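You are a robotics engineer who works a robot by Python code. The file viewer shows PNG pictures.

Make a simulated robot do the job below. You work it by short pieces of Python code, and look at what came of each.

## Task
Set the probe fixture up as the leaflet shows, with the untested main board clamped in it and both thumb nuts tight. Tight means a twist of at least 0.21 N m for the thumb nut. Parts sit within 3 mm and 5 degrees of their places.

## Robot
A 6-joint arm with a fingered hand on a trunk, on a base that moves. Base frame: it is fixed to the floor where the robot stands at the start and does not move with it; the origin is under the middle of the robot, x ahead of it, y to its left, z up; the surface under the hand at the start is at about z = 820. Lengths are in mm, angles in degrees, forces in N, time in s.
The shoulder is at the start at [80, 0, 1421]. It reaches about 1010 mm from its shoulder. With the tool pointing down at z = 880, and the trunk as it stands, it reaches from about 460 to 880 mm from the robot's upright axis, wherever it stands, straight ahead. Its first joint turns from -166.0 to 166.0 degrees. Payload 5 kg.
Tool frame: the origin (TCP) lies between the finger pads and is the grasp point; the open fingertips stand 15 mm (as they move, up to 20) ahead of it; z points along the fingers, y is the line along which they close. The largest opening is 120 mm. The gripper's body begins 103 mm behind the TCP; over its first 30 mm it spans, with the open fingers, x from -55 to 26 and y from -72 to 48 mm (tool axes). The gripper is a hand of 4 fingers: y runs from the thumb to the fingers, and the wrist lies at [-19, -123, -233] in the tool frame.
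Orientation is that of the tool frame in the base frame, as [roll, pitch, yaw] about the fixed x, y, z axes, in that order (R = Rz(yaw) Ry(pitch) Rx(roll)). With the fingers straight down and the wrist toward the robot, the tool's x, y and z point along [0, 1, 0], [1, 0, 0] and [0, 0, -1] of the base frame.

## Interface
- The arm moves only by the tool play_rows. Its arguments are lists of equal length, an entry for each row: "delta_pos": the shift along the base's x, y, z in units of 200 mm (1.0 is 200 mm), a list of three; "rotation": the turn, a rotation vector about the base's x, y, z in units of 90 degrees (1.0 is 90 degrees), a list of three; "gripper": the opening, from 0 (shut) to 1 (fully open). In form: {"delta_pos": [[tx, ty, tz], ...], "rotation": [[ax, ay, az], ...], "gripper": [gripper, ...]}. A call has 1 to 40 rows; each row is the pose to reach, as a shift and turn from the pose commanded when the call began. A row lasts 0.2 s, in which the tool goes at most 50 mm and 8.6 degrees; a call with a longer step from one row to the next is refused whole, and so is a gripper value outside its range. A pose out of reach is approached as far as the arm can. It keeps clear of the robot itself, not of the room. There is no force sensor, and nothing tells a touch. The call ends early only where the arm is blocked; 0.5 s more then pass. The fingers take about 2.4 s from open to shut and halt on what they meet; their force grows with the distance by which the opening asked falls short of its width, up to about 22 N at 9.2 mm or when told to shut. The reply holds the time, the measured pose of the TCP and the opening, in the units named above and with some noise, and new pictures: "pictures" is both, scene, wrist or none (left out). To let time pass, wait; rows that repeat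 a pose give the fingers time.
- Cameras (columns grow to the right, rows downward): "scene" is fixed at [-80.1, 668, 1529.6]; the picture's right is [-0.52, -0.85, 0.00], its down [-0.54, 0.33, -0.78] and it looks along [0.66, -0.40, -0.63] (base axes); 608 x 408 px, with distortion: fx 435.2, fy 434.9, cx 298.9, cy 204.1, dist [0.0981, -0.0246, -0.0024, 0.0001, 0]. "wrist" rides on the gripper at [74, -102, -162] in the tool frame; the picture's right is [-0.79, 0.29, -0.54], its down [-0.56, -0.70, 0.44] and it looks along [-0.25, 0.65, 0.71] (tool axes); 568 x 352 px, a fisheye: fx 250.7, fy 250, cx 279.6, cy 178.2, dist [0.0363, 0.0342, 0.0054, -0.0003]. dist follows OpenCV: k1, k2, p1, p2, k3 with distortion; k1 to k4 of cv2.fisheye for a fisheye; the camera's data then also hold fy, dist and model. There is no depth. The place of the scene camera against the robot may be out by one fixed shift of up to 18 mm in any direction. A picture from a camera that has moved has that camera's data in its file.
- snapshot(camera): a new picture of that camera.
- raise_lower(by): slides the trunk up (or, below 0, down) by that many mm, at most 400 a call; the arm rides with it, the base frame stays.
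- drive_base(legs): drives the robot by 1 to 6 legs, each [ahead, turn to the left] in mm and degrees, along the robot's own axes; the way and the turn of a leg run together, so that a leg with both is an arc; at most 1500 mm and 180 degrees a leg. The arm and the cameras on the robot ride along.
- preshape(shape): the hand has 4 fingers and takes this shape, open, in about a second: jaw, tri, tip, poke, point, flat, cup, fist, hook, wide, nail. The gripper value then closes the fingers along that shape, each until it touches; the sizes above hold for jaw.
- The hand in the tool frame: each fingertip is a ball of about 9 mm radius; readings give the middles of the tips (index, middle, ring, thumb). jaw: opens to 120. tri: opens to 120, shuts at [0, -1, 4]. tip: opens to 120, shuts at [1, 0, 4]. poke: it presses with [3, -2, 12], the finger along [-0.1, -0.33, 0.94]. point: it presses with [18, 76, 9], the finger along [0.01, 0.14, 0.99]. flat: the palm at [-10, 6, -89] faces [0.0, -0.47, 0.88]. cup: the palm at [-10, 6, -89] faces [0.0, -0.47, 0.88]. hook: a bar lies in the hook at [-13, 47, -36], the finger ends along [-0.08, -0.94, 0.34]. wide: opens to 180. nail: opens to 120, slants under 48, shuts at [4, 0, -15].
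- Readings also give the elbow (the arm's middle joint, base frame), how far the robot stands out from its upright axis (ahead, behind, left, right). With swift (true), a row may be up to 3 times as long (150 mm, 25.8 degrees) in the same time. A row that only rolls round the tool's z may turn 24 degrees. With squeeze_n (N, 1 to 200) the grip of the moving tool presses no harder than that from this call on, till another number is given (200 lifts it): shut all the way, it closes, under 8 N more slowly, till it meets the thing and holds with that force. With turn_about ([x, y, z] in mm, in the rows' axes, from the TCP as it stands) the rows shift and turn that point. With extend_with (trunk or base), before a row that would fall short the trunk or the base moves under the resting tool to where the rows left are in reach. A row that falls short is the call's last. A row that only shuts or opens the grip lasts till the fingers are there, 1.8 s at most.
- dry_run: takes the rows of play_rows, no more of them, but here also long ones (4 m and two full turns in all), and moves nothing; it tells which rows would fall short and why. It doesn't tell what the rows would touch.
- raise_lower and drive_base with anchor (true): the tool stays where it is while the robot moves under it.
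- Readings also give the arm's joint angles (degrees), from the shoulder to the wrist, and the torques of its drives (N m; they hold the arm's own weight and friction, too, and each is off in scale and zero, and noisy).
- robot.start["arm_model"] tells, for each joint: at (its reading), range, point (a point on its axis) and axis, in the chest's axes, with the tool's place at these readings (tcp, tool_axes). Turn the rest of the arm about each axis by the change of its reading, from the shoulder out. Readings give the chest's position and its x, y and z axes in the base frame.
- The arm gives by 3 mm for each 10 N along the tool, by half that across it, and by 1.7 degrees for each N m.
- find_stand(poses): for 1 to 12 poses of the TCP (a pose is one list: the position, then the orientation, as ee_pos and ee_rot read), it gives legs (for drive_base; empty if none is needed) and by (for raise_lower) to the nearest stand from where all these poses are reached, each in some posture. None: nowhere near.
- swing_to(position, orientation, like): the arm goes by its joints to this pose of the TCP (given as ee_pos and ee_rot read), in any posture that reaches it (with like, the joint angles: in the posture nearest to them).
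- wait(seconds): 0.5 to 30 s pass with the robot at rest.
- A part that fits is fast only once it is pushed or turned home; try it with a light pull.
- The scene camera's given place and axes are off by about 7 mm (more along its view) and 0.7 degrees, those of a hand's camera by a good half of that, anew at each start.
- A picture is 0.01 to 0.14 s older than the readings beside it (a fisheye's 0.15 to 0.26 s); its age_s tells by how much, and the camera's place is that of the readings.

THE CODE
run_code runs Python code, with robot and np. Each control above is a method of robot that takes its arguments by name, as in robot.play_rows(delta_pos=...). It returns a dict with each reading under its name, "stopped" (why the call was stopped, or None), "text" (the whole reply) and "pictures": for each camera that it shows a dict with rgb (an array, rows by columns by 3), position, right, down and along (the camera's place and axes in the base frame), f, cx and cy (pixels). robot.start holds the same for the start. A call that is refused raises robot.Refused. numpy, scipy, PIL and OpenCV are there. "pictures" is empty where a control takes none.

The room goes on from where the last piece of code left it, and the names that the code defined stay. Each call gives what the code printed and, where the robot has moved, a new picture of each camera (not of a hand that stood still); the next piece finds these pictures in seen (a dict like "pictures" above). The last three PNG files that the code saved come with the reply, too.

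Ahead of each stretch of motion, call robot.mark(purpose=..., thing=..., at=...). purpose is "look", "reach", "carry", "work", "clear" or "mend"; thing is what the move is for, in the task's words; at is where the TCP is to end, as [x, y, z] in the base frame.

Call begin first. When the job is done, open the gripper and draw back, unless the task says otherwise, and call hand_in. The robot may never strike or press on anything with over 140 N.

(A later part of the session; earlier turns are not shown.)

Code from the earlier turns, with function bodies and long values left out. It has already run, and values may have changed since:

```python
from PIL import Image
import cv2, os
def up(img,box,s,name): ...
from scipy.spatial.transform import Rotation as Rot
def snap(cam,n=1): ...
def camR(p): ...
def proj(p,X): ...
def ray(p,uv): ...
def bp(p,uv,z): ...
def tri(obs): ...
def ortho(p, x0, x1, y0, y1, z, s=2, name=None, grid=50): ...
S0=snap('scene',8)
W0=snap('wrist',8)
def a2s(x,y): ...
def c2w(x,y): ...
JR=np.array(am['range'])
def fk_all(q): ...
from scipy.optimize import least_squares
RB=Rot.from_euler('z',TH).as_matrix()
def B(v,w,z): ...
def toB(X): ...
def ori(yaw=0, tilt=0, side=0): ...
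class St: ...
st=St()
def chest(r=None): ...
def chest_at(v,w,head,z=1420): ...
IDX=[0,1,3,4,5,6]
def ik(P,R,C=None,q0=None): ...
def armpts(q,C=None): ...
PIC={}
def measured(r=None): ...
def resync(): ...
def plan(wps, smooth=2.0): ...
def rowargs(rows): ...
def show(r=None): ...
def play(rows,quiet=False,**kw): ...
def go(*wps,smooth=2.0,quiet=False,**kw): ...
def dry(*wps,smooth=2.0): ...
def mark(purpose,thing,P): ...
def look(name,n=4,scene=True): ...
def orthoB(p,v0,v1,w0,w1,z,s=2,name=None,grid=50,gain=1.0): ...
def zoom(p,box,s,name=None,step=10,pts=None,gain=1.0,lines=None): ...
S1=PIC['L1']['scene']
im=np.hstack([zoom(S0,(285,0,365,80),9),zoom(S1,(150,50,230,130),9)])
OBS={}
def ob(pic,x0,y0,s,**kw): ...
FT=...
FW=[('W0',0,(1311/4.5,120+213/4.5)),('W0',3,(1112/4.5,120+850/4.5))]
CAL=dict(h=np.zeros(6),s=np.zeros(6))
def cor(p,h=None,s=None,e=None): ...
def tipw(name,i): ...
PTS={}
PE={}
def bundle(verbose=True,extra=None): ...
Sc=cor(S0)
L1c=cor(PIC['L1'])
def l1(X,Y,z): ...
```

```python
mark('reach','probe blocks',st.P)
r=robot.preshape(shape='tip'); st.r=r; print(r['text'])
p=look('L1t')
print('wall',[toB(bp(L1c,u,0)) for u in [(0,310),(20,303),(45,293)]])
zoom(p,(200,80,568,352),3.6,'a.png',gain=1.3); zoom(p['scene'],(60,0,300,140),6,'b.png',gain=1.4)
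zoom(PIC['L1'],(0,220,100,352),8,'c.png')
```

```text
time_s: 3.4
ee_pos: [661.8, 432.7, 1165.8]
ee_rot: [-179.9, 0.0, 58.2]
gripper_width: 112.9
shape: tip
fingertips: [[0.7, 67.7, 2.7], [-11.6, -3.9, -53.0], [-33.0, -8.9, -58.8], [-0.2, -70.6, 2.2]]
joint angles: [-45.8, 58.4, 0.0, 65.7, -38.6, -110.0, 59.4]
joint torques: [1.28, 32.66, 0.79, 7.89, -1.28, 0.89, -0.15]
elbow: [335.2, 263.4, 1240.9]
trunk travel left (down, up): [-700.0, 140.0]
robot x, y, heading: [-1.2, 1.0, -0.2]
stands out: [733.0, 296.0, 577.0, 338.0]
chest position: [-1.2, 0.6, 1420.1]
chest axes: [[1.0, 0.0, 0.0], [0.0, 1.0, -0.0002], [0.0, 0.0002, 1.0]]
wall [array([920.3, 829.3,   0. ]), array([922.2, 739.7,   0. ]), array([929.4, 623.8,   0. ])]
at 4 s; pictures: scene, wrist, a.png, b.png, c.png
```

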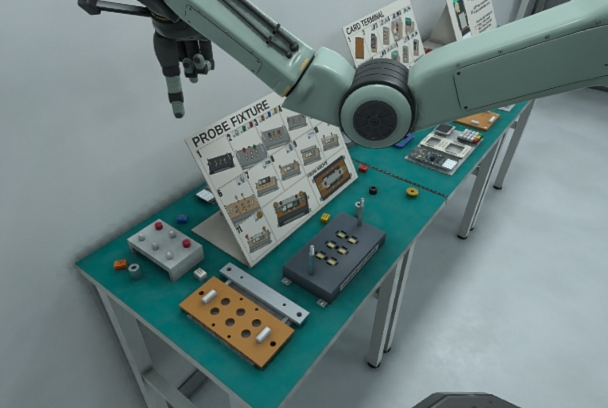

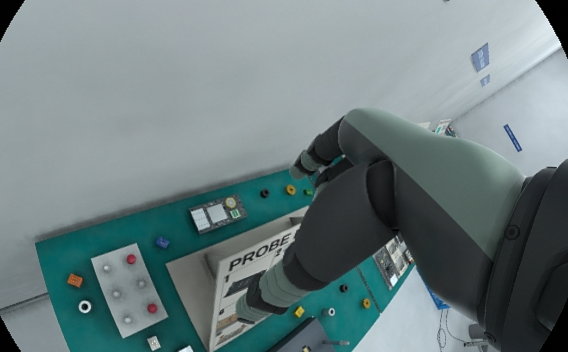

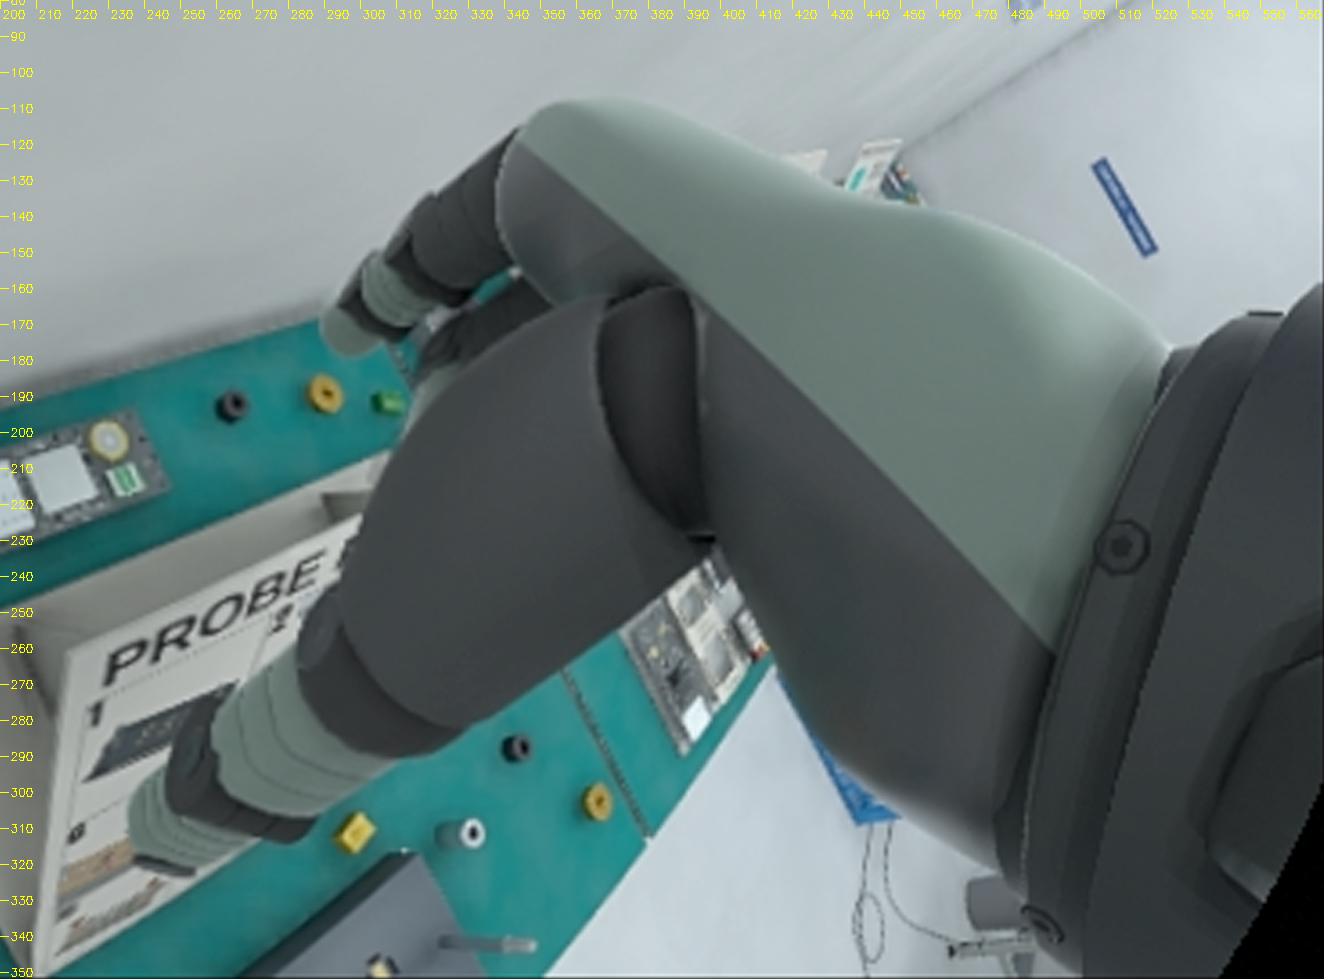

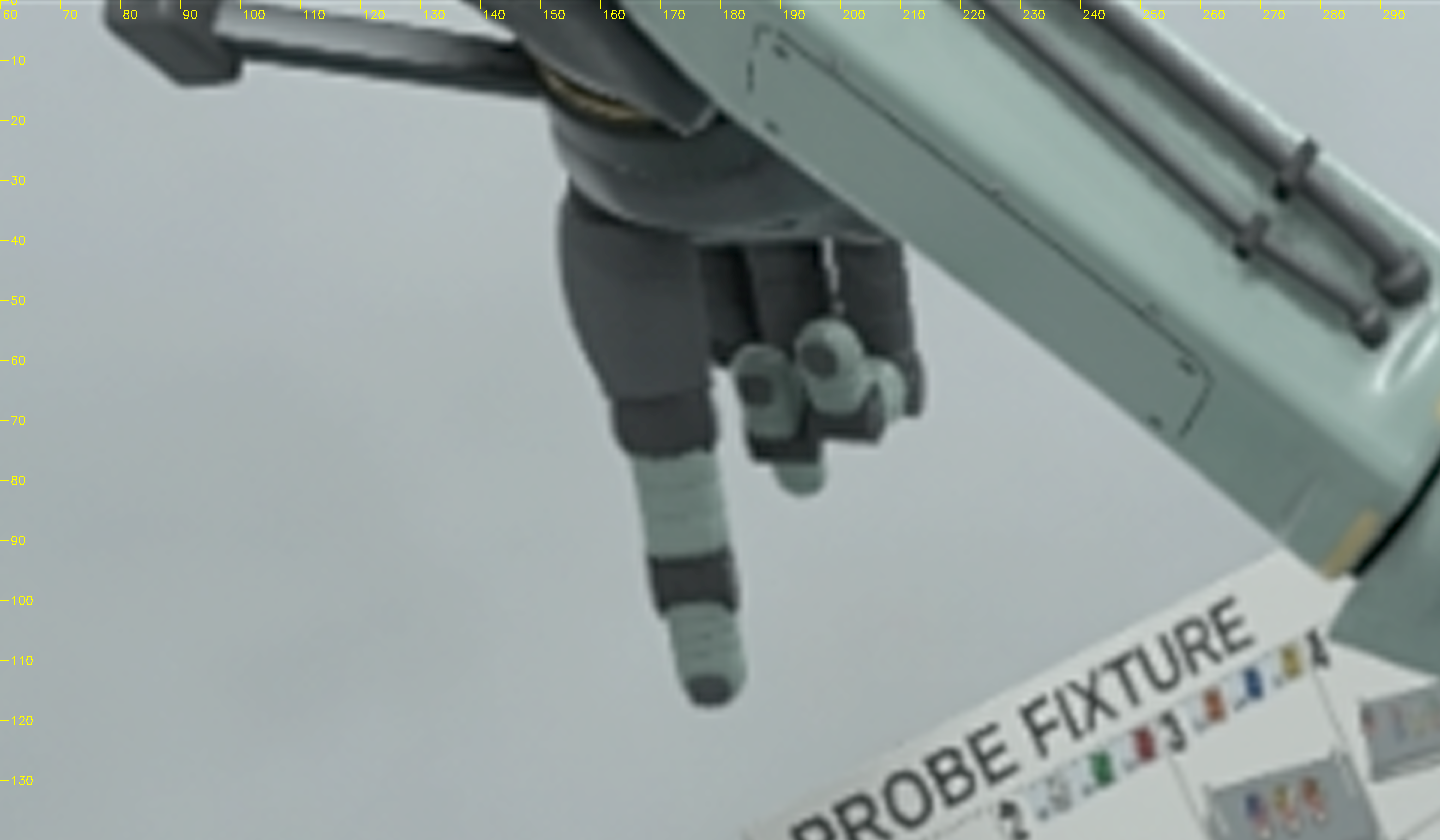

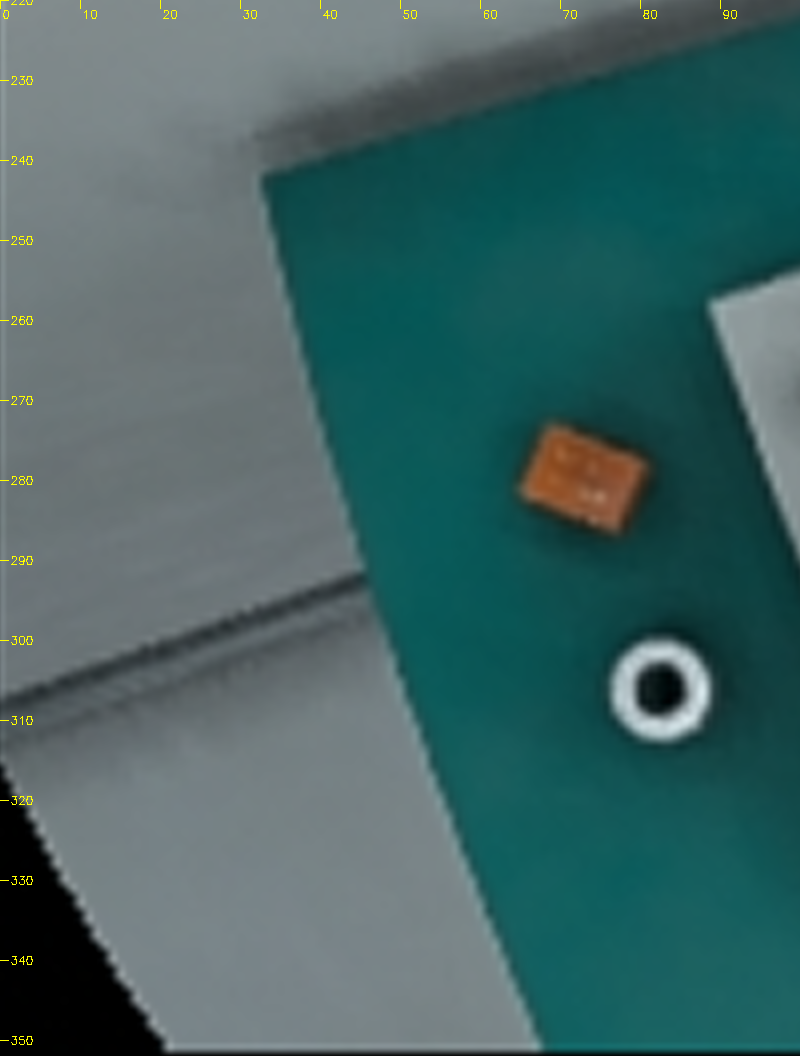

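```python
wps=[dict(P=B(620,70,1150),R=ori(-25),g=0.6),dict(P=B(520,-110,975),R=ori(0),g=0.28)]
dry(*wps)
mark('reach','red probe block',B(622,-250,836)); go(*wps)
print(st.r['fingertips'])
p=look('V1',6); zoom(p,(0,0,400,352),3.4,'a.png',gain=1.15); zoom(p['scene'],(280,0,608,260),4,'b.png',gain=1.2)
```

```text
13 would fall short: row 4, 5, 6, 7 (row 4: joint 5 at its end (1 is at the shoulder); short by 33.0 mm and 4.0 degrees; another posture of the arm reaches the last pose; with extend_with the robot looks for a place from which the rows are in reach)
fingertips at the last pose, as now bent (base frame): [[590.0, 99.0, 973.0], [526.0, 63.0, 1031.0], [529.0, 41.0, 1041.0], [461.0, 51.0, 974.0]]
t 8.1 bench [ 696.   123.9 1157.6] err [176.  233.9 182.6] [ -0.   -0.3 -38.3] w 91.5 q [-42.7, 43.5, 0.0, 96.9, -35.9, -115.2, 38.1] stopped None
[[-0.3, 52.0, 6.6], [-11.5, -4.9, -56.4], [-33.2, -7.9, -66.2], [-0.2, -51.6, 4.1]]
at 8 s; pictures: scene, wrist, a.png, b.png
```

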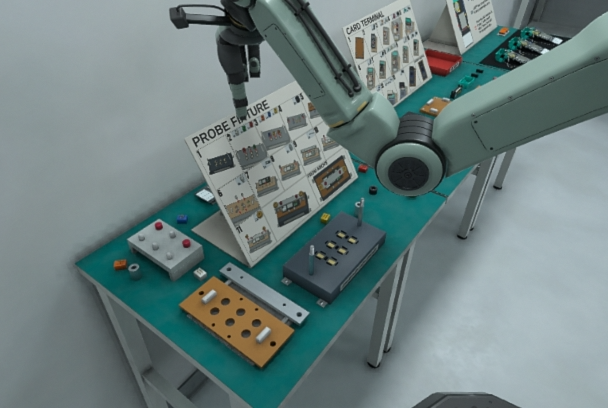

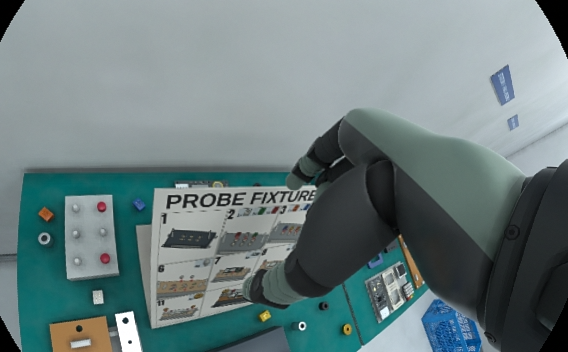

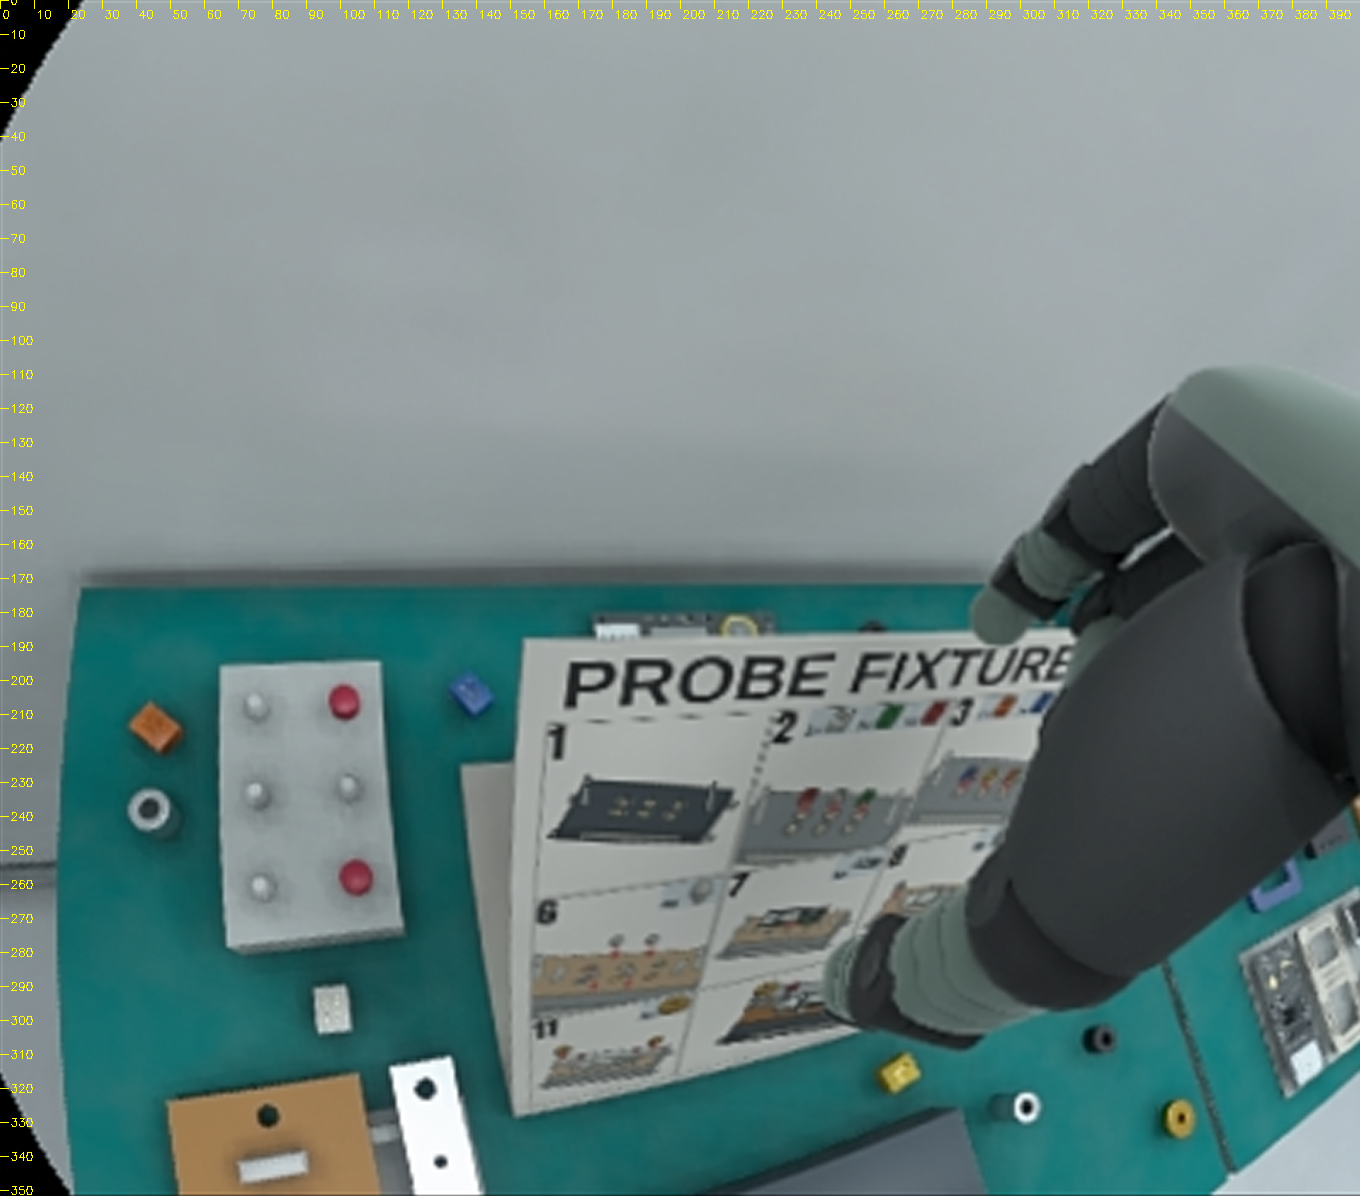

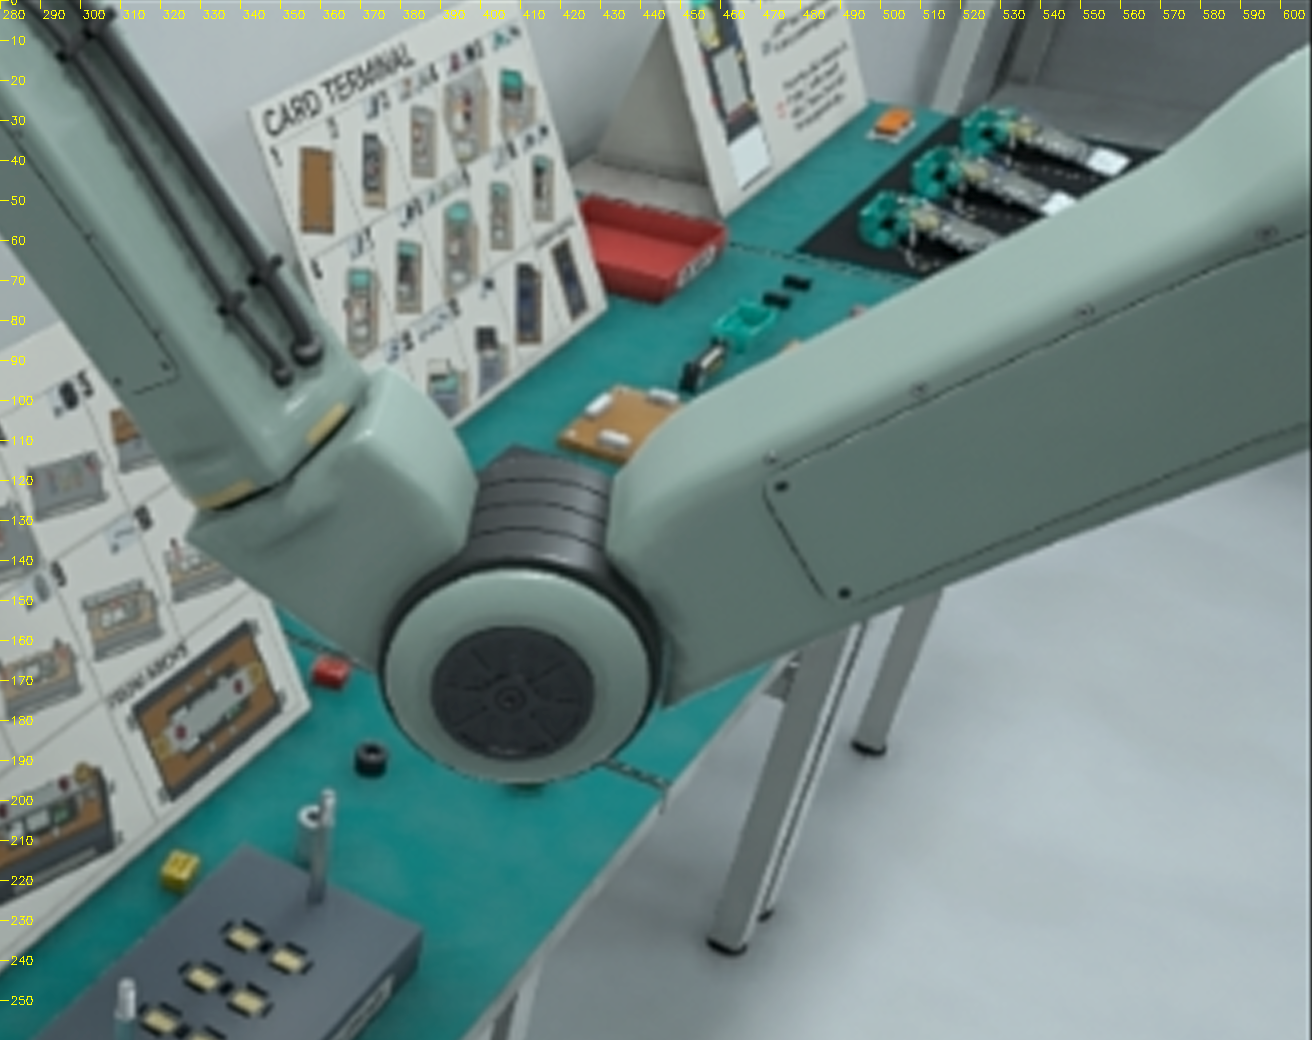

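```python
resync(); st.g=0.76
# ---- clearance model (bench coordinates)
HS=[((0,-20,2),10),((0,20,2),10),((0,-28,-22),12),((0,30,-22),11),((0,-38,-50),15),((0,45,-48),12),((-2,-45,-80),20),((0,42,-75),14),
    ((-12,0,-55),12),((-33,-4,-60),12),((-14,25,-48),12),((-36,25,-52),12),((-14,42,-68),12),((-36,42,-70),12),
    ((2,18,-105),26),((-32,18,-108),26),((0,-25,-118),27),((-30,-25,-125),28),((-19,-60,-150),38),((-19,-82,-178),42),
    ((74,-102,-162),12),((82,-116,-177),22),((50,-100,-170),12),((25,-90,-170),12)]
HSP=np.array([h[0] for h in HS],float); HSR=np.array([h[1] for h in HS],float)
def spheres(q,P,R,C=None):
    S,E,F,W,H,T=armpts(q,C)
    Wt=P+R@np.array([-19,-123,-233.]); d=Wt-W; S,E,F,W=S,E+d*.5,F+d*.7,Wt
    pts=[S+(E-S)*t for t in np.linspace(0.3,1,6)]+[F+(W-F)*t for t in np.linspace(0,1,13)]
    rad=[62]*5+[72]+list(np.linspace(52,46,13))
    return toB(np.r_[np.array(pts),P+HSP@R.T]),np.r_[rad,HSR]
def dbox(X,lo,hi):
    d=np.maximum(np.maximum(np.array(lo)-X,X-np.array(hi)),0); return np.linalg.norm(d,axis=1)
LA=np.array([615,0,822.]); LU=np.array([152,0,262.]); LL=np.linalg.norm(LU); LU/=LL; LN=np.array([LU[2],0,-LU[0]])
def dleaf(X):
    Y=np.c_[(X-LA)@LU,X[:,1],(X-LA)@LN]; return dbox(Y,[0,-216,-1],[LL,208,5])
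def dstrut(X,w):
    # triangular prop: foot (615..800, 822) to leaflet at about 3/4 of its height
    A=np.array([800,822.]); Bq=np.array([615+152*.8,822+262*.8]); t=(Bq-A)/np.linalg.norm(Bq-A); n=np.array([t[1],-t[0]])
    Y=X[:,[0,2]]; s=np.clip((Y-A)@t,0,np.linalg.norm(Bq-A)); de=np.linalg.norm(Y-(A+s[:,None]*t),axis=1)
    inside=((Y-A)@n<0)&((X-LA)@LN>0); de=np.where(inside,0,np.where((X-LA)@LN<0,np.abs((X-LA)@LN)+0*de,de))
    de=np.where(X[:,2]>Bq[1],np.maximum(de,X[:,2]-Bq[1]),de)
    return np.hypot(de,np.maximum(np.abs(X[:,1]-w)-3,0))
BOXES=dict(base=([428,-42,820],[550,183,857]),postR=([487,-27,820],[496,-18,935]),postL=([484,157,820],[493,166,935]),rack=([712,247,820],[856,336,860]),
           plate=([436,276,820],[650,372,842]),leaf2=([780,-1000,820],[935,-520,1100]),tray=([790,-380,820],[930,-280,850]))
def clear(q,P,R,C=None,skip=(),only=None):
    X,r=spheres(q,P,R,C); D=dict(leaf=dleaf(X),sL=dstrut(X,122),sR=dstrut(X,-130),wall=927-X[:,0])
    for k,(lo,hi) in BOXES.items(): D[k]=dbox(X,lo,hi)
    D['table']=np.where(np.isin(np.arange(len(X)),[19,20]),999,X[:,2]-822)
    return {k:(round(float((d-r).min()),1),int((d-r).argmin())) for k,d in D.items() if k not in skip}
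def check(rows,C=None,q=None,skip=(),verbose=True):
    q=np.array(st.r['joint angles']) if q is None else q; worst={}; mm=999; em=0; dq=0
    for i,(P,R,g) in enumerate(rows):
        q1,e=ik(P,R,C,q); dq=max(dq,np.abs(q1-q).max()) if i else 0; q=q1; em=max(em,e); mm=min(mm,np.min(np.minimum(q-JR[:,0],JR[:,1]-q)[IDX]))
        for k,v in clear(q,P,R,C,skip).items():
            if k not in worst or v[0]<worst[k][0]: worst[k]=(v[0],v[1],i)
    if verbose: print('rows',len(rows),'ik err',round(em,1),'joint margin',round(mm,1),'max dq',round(dq,1),'q end',q,'\n  near:',{k:v for k,v in worst.items() if v[0]<35})
    return em,mm,worst,q
def gate(rows):
    rr=rows if len(rows)<=40 else [rows[i] for i in np.round(np.linspace(0,len(rows)-1,40)).astype(int)]
    t=robot.dry_run(**rowargs(rr))['text']
    if not t.startswith('every row is in reach'): raise RuntimeError(t)
def go(*wps,smooth=2.0,quiet=False,minclear=3,skip=(),**kw):
    rows=plan(wps,smooth); gate(rows)
    em,mm,worst,q=check(rows,skip=skip,verbose=not quiet)
    bad={k:v for k,v in worst.items() if v[0]<minclear}
    if bad: raise RuntimeError('too near: %s'%bad)
    r=play(rows,quiet=quiet,**kw)
    if np.linalg.norm(measured()[0]-st.P)>12: show(); print(r['text']); resync(); raise RuntimeError('fell short')
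    return r
def trunk(by,anchor=True):
    P0,R0=st.P.copy(),st.R.copy()
    r=robot.raise_lower(by=by,anchor=anchor); st.r=r
    if not anchor: st.P=P0+[0,0,by]
    show(); print(r['chest position'],r['trunk travel left (down, up)'])
wps=[dict(P=B(620,60,1130),R=ori(-22),g=0.55),dict(P=B(520,-110,975),R=ori(0),g=0.28)]
C=chest(); C[2,3]+=130
check(plan(wps),C,ik(st.P,st.R,C)[0])
mark('reach','red probe block',B(622,-250,836))
trunk(130); resync()
go(*wps)
print(st.r['fingertips'])
p=look('V2',6); zoom(p,(0,0,400,352),3.4,'a.png',gain=1.15); zoom(p['scene'],(280,0,608,260),4,'b.png',gain=1.2)
```

```text
rows 11 ik err 0.0 joint margin 13.2 max dq 9.0 q end [ -2.4  -4.9   0.  112.7  11.  -72.4 -17.6] 
  near: {}
t 10.7 bench [ 696.8  125.4 1156.3] err [ 0.9  1.5 -1.3] [0. 0. 0.] w 84.9 q [-42.7, 32.7, 0.0, 91.7, -32.8, -102.0, 47.7] stopped None
[0.5, -0.4, 1550.0] [-830.0, 10.0]
rows 11 ik err 0.0 joint margin 13.2 max dq 9.0 q end [ -2.5  -5.2   0.  112.9  11.  -72.4 -17.5] 
  near: {}
t 13.3 bench [ 520.6 -109.3  975.5] err [0.6 0.7 0.5] [ 0.2  0.3 -0.1] w 32.8 q [-2.4, -5.0, 0.0, 112.9, 11.0, -72.7, -17.4] stopped None
[[1.3, 21.8, 5.3], [-11.7, -4.5, -56.6], [-33.0, -7.9, -65.6], [0.0, -27.3, 2.6]]
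at 13 s; pictures: scene, wrist, a.png, b.png
```

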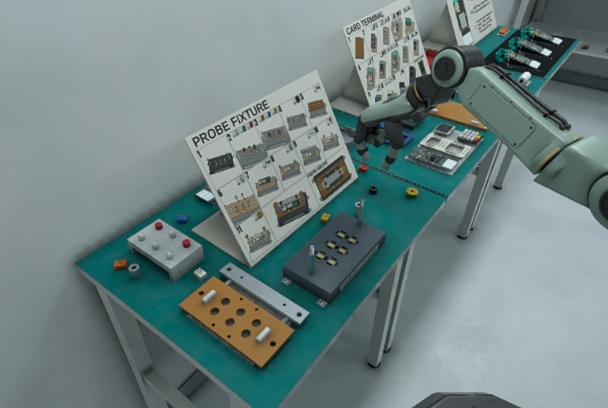

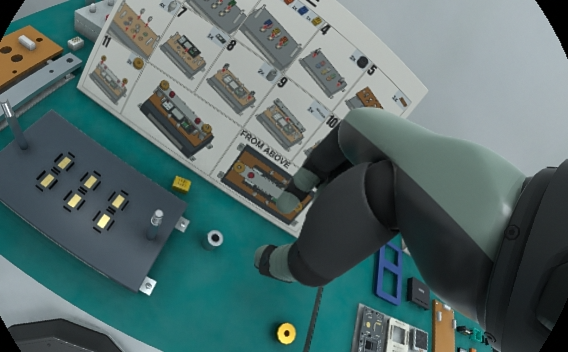

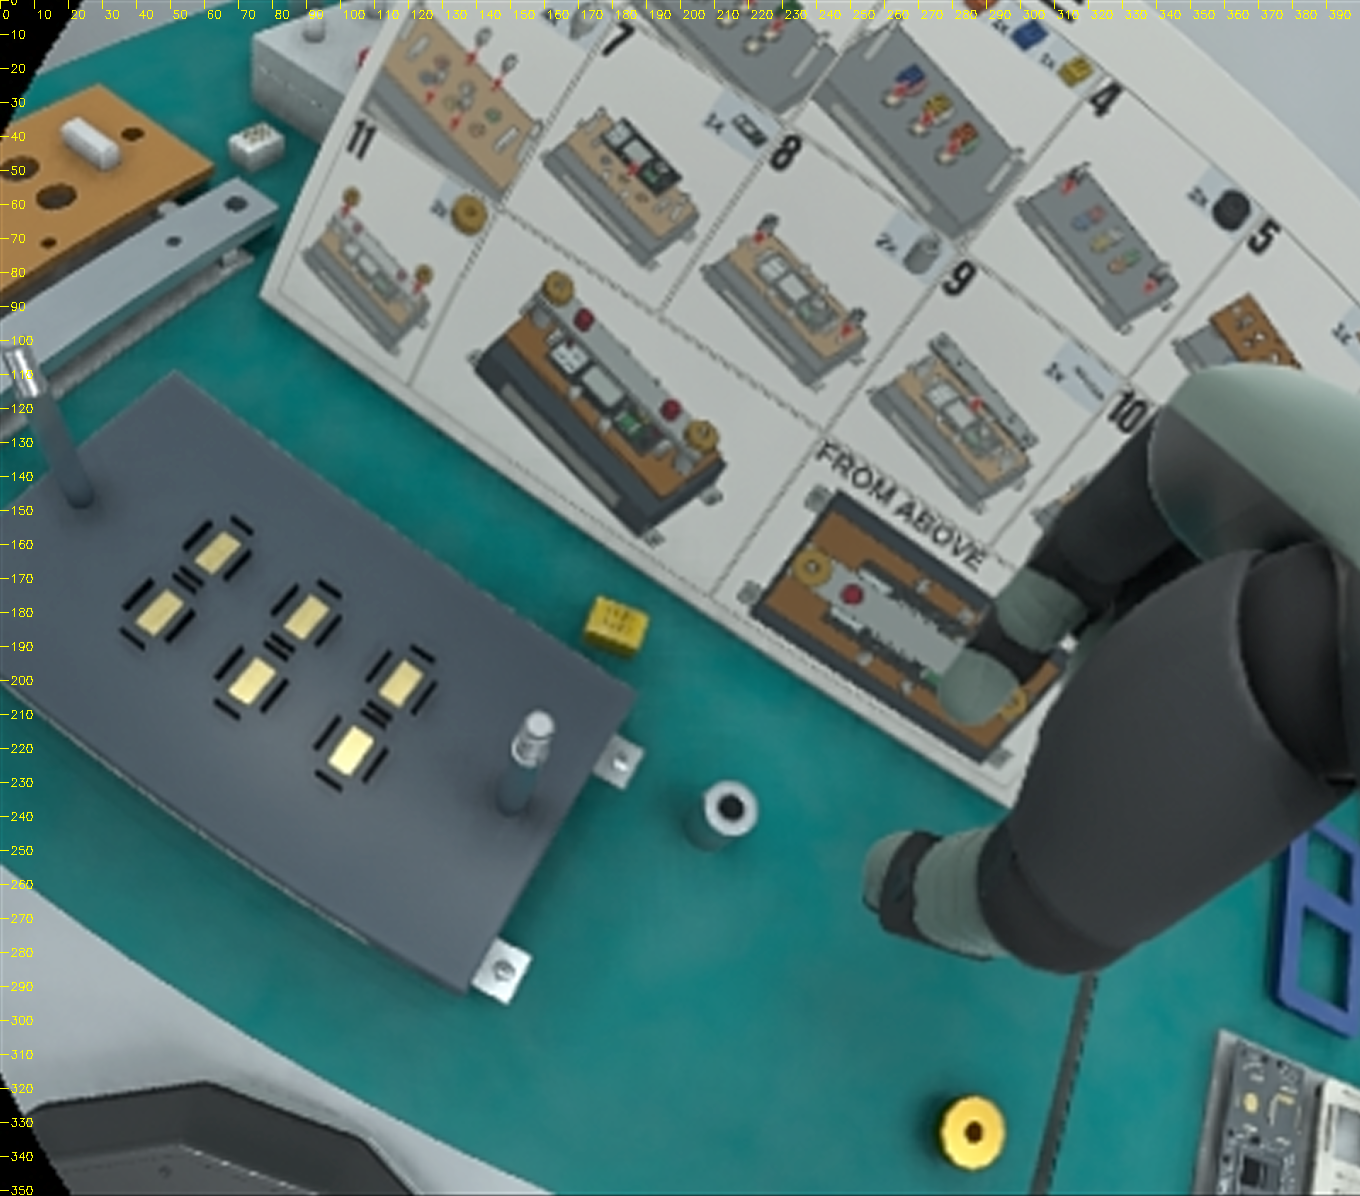

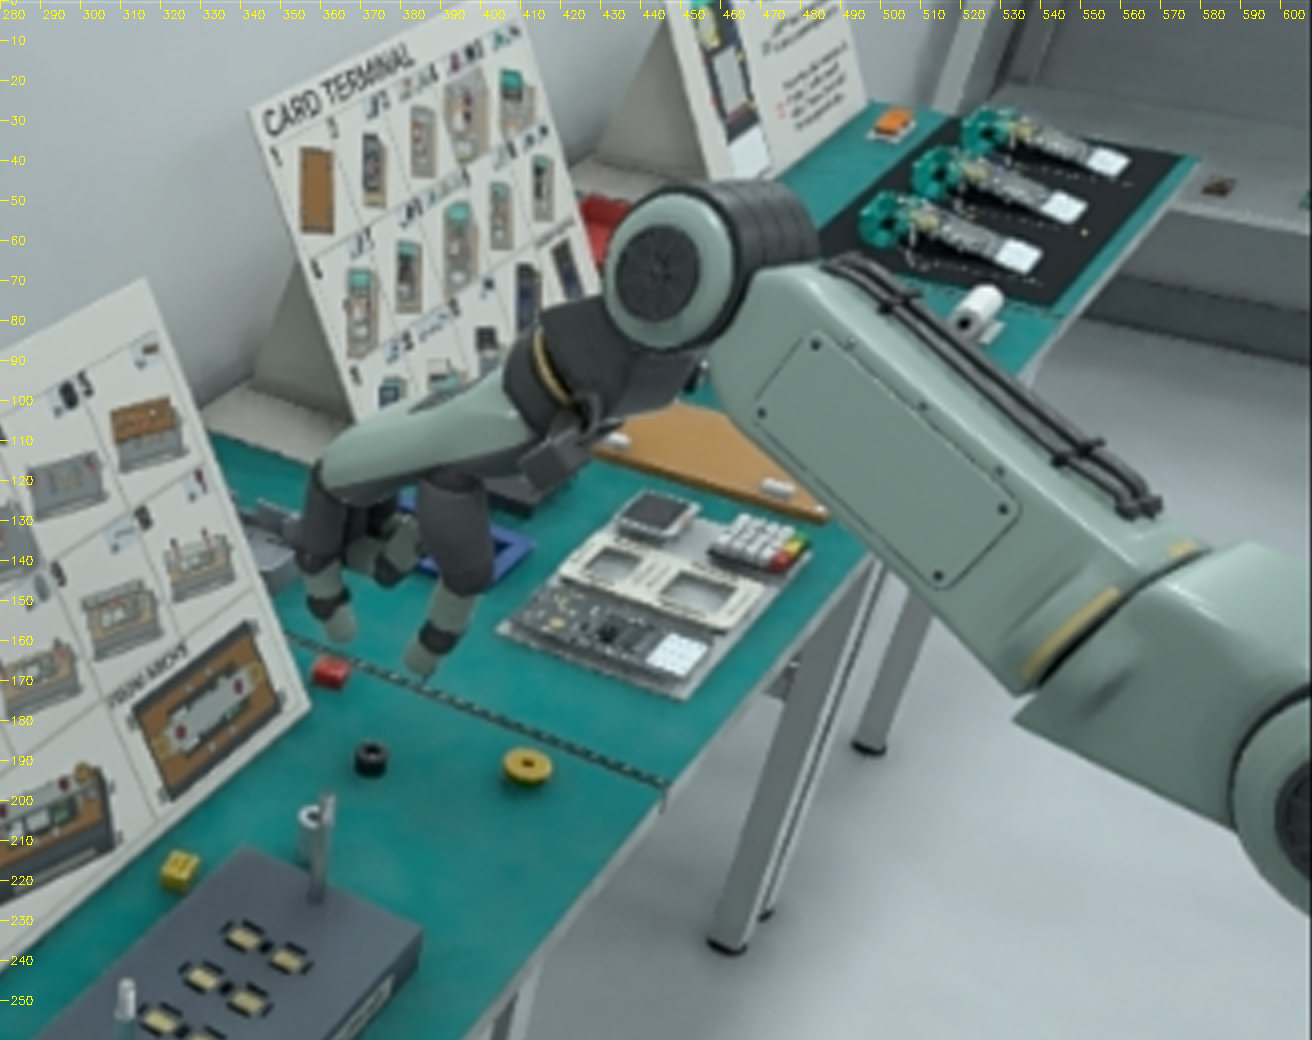

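```python
def leafview(p,w0,w1,u0,u1,s):
    ws=w1-np.arange(int((w1-w0)*s))/s; us=u1-np.arange(int((u1-u0)*s))/s
    Wm,U=np.meshgrid(ws,us); P=(LA+U.ravel()[:,None]*LU+Wm.ravel()[:,None]*np.array([0,1,0.]))@RB.T
    uv=proj(cor(p),P).astype(np.float32)
    return cv2.remap(p['rgb'],uv[:,0].reshape(U.shape),uv[:,1].reshape(U.shape),cv2.INTER_LANCZOS4)
Image.fromarray(leafview(PIC['V2'],-220,215,0,290,3.5)).save('a.png')
Image.fromarray(np.vstack([leafview(PIC[k],-50,215,175,280,5) for k in ('W0','V1')])).save('b.png')
zoom(PIC['V2'],(0,90,230,310),6,'c.png',gain=1.3)
```

```text
at 13 s; pictures: a.png, b.png, c.png
```

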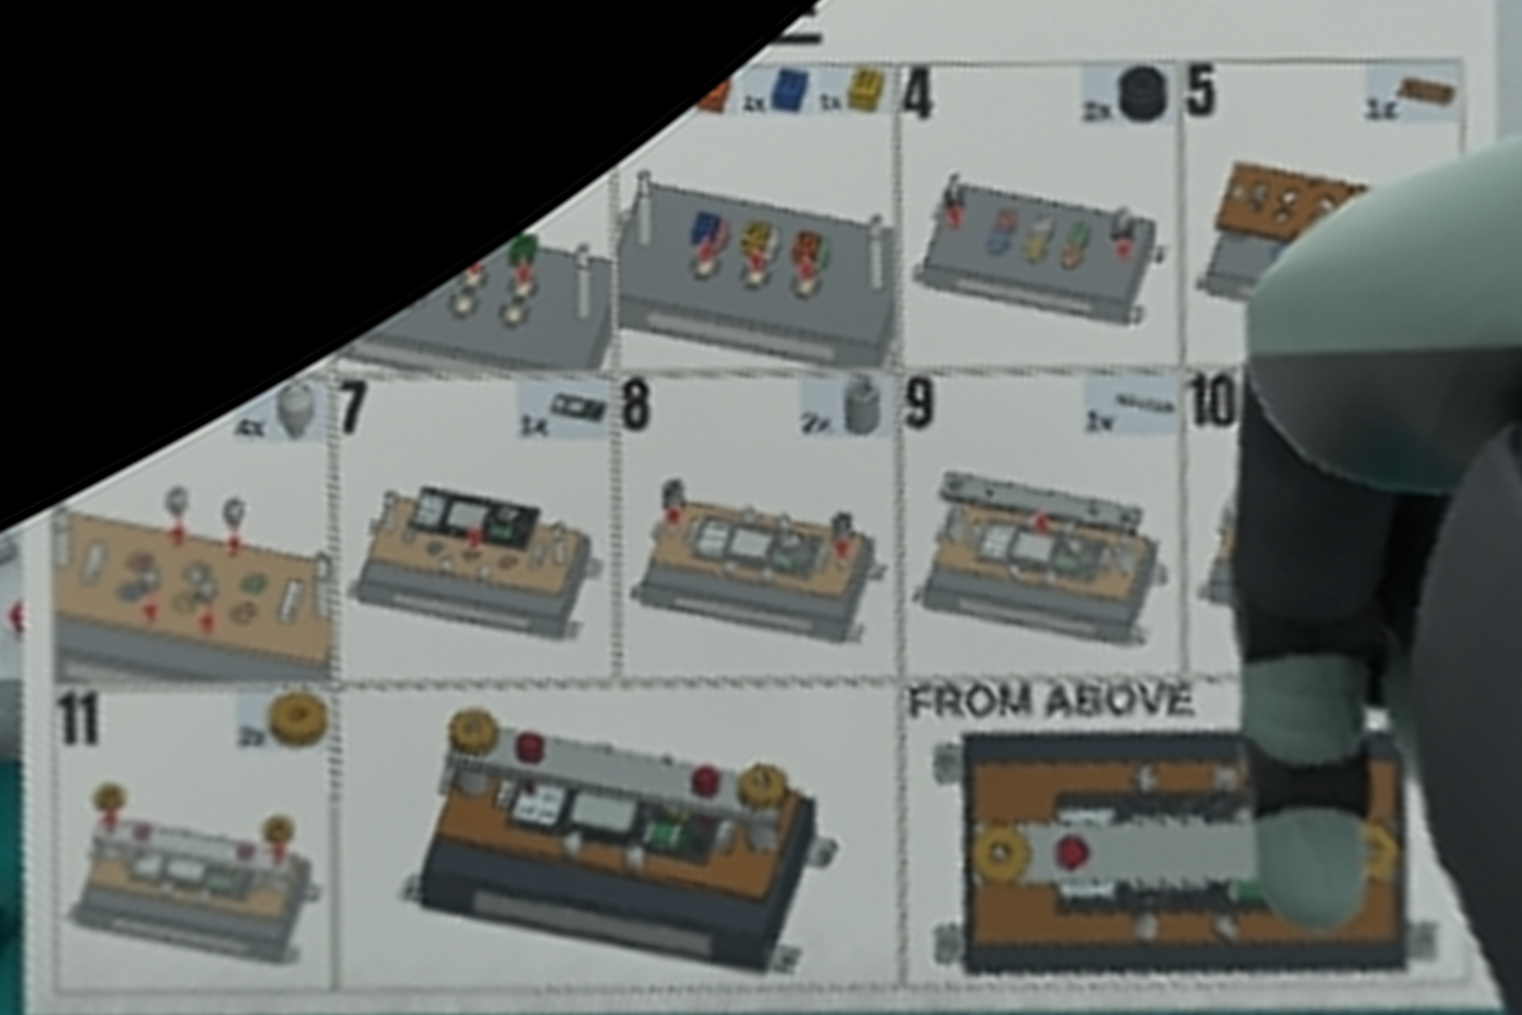

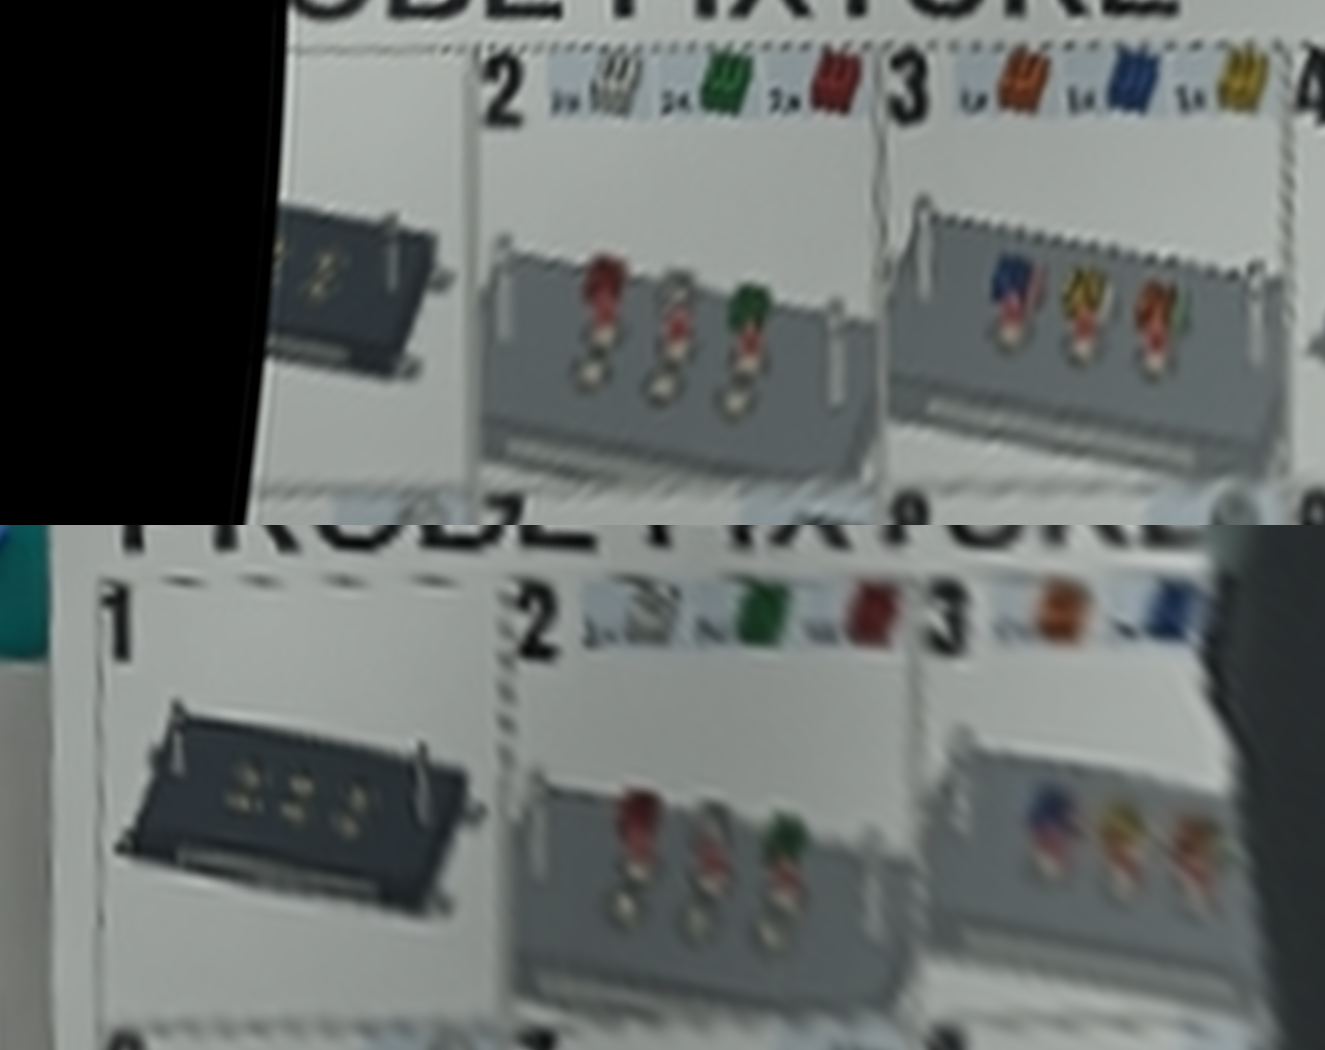

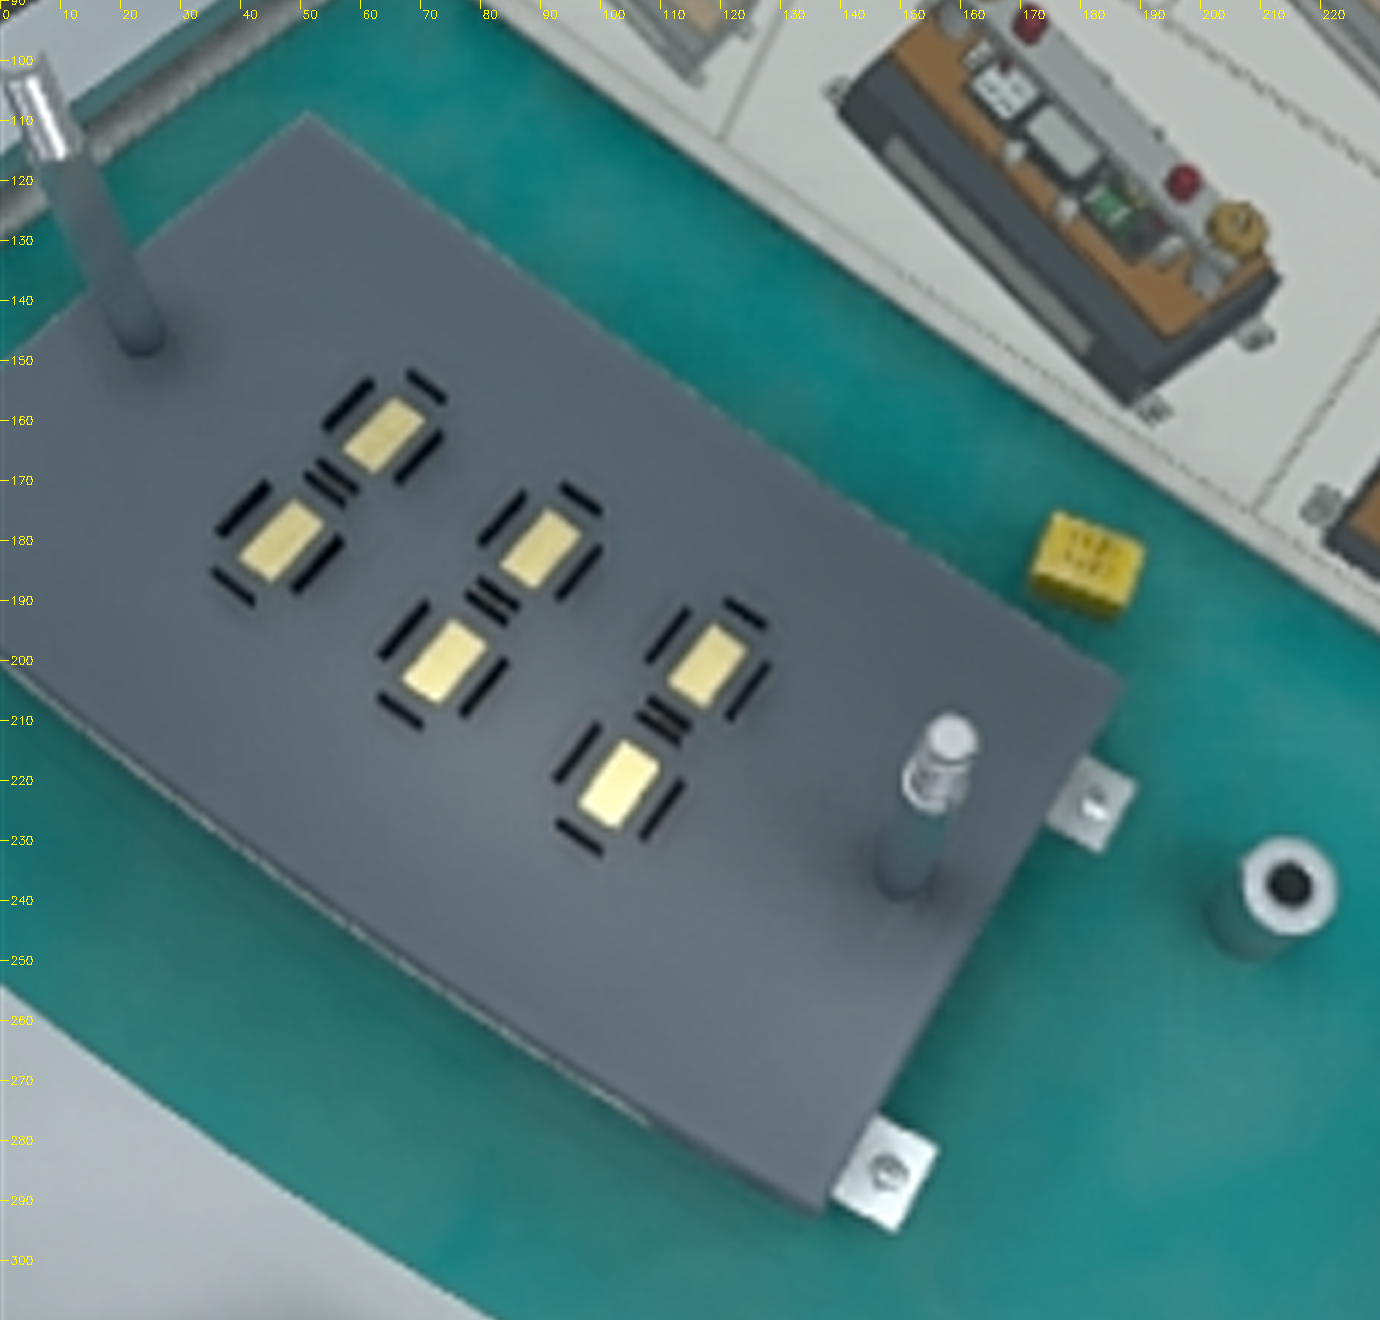

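```python
ob('V2',0,90,6,padBL=(384,435),padFL=(281,541),padBM=(541,548),padFM=(444,661),padBR=(708,666),padFR=(619,784),postR_top=(952,738),postR_bot=(903,872),greyA=(1290,886),baseBL=(309,113),baseBR=(1128,681),yel=(1090,553),lr4=(1184,182),lr3=(1029,25),postL_bot=(141,335))
ob('V2',0,0,3.4,nutA=(974,1132),n8=(786,153),n5=(1263,238),lk=(1231,210),ln=(469,213),lr1=(852,594),barBR=(278,206),barBL=(240,178),whi=(258,136),rackFL=(252,37),barH1=(236,204),barS1=(174,241),plH1=(133,134),plBL=(97,84),plBR=(214,163),plO_BR=(56,196),plP_BR=(48,243))
ob('V1',0,0,3.4,rackBL=(220,665),rackBR=(381,661),rackFR=(403,928),rackFL=(227,946),rp1=(344,701),rp2=(355,877),greyB=(148,809),ora=(155,726),blu=(471,692),whi=(331,1008),footBL=(461,765),leafTL=(524,639),n2=(783,727),barBR=(452,1057),barBL=(389,1066),barH1=(425,1088),barS1=(441,1161),plH1=(268,1115),plBL=(166,1103),plBR=(360,1073),yel=(900,1071),greyA=(1026,1107),blkA=(1105,1040),nutA=(1181,1118),tabBL=(81,588))
ob('S',100,180,6,barH1=(770,533),barS1=(847,581),barS2=(1103,746),barH2=(1192,804),plH1=(605,676),plH2=(1035,980),plBL=(470,747),plBR=(680,573),plFR=(1165,901),plFL=(968,1122),plO_BR=(750,726),plP_BR=(845,712),plP_FR=(937,774),plP_BL=(678,866),plP_FL=(771,936),barFR=(1256,794),barFL=(1197,864))
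bundle()
```

```text
h [0.86, 3.52, -3.41, -0.22, 0.18, -0.0] sd [0.94, 0.92, 1.35, 0.12, 0.15, 0.12] 
s [22.6, 0.36, 7.75, 0.64, 0.01, 0.17]
{'L1': 0.22, 'S': 0.18, 'V1': 0.21, 'V2': 0.15, 'W0': 0.1, 'FT': 0.52, 'FW': 2.17}
blkA [ 552.4 -185.1  834. ] {}
nutA [ 468.2 -237.7  832.8] {}
postR_top [492.  -22.5 932.6] {}
postR_bot [492.5 -22.5 855.7] {}
postL_bot [488.6 161.9 854. ] {}
padBR [505.5  29.8 853.8] {}
padFR [477.   29.1 854.6] {}
padBM [504.7  69.8 854.1] {}
padFM [476.2  69.  854.6] {}
padBL [503.9 109.8 853.5] {}
padFL [475.4 109.1 853.7] {}
baseBR [552.4 -39.2 853.8] {}
baseBL [548.1 180.4 852. ] {}
yel [583.3 -16.7 834.8] {}
red [ 622.7 -248.1  834.9] {}
greyA [535.2 -89.6 849.6] {}
leafBR [ 615.4 -213.   825.8] {}
rackBL [855.  335.9 859.4] {}
rackBR [856.5 251.3 859.7] {}
rackFR [715.9 248.5 858.7] {}
rackFL [714.2 332.3 858.7] {}
rp1 [830.7 270.6 869.5] {}
rp2 [740.6 268.8 869.4] {}
greyB [783.9 371.1 849.9] {}
ora [832.2 374.2 833.8] {}
blu [846.8 199.7 834.4] {}
whi [682.2 289.1 833.8] {}
footBL [807.5 208.  822.8] {}
barBR [650.1 234.  840.1] {}
barBL [650.8 263.9 838.5] {}
leafTL [ 765.6  207.4 1084.4] {}
tabBL [919.2 427.9 818.6] {'S': [-0.7, -0.3]}
leafTR [ 767.9 -214.2 1083.8] {}
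n2 [ 744.3  113.6 1052.5] {}
n5 [ 745.8 -127.8 1052.2] {}
n8 [701.3  33.4 975.6] {}
n10 [ 701.1 -131.4  975.8] {}
lr1 [637.2 -90.  865.2] {}
lr2 [ 637.6 -154.6  864.9] {}
lr3 [652.4  64.  891.2] {}
lr4 [647.7  13.9 882.9] {}
ln [656.9 130.1 899.1] {}
lk [ 745.2 -111.1 1051.8] {}
barH1 [637.2 249.2 839.3] {}
barS1 [601.  248.  839.6] {}
plH1 [635.7 325.  837. ] {}
plBL [647.  370.8 837.3] {}
plBR [649.1 279.8 838.5] {}
plO_BR [583.8 309.9 837.4] {}
plP_BR [563.9 286.8 837.3] {}
[[ 0.7  0.8]
 [ 0.7  0.1]
 [-0.3  0.1]
 [-0.3  0.4]
 [-0.2 -0.2]
 [ 0.4 -0.5]
 [-0.3 -1.1]] [[-2.   3. ]
 [ 1.7 -1.8]]
at 13 s; pictures: none, as the robot has not moved
```

```python
orthoB(cor(W0),595,650,-280,-220,834,12,'b.png',grid=10)
go(dict(P=B(610,-240,900),R=ori(6),g=0.3),dict(P=B(622,-249,872),R=ori(8),v=25))
print(st.r['fingertips'])
p=look('R1',4); zoom(p,(200,170,330,290),9,'a.png',gain=1.2); orthoB(cor(p),595,650,-280,-220,833,12,'c.png',grid=10)
```

```text
rows 8 ik err 0.0 joint margin 35.7 max dq 9.1 q end [ 11.   18.3   0.   66.3  26.8 -57.3 -48.2] 
  near: {'leaf': (14.6, 24, 6)}
t 15.3 bench [ 621.4 -250.2  872.9] err [-0.6 -1.2  0.9] [ 0.1  0.1 -0.2] w 33.3 q [11.1, 18.4, 0.0, 66.3, 26.7, -57.4, -47.9] stopped None
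[[0.9, 26.2, 4.8], [-11.0, -3.0, -56.5], [-33.3, -7.6, -65.0], [0.2, -28.5, 3.6]]
at 15 s; pictures: scene, wrist, b.png, a.png, c.png
```

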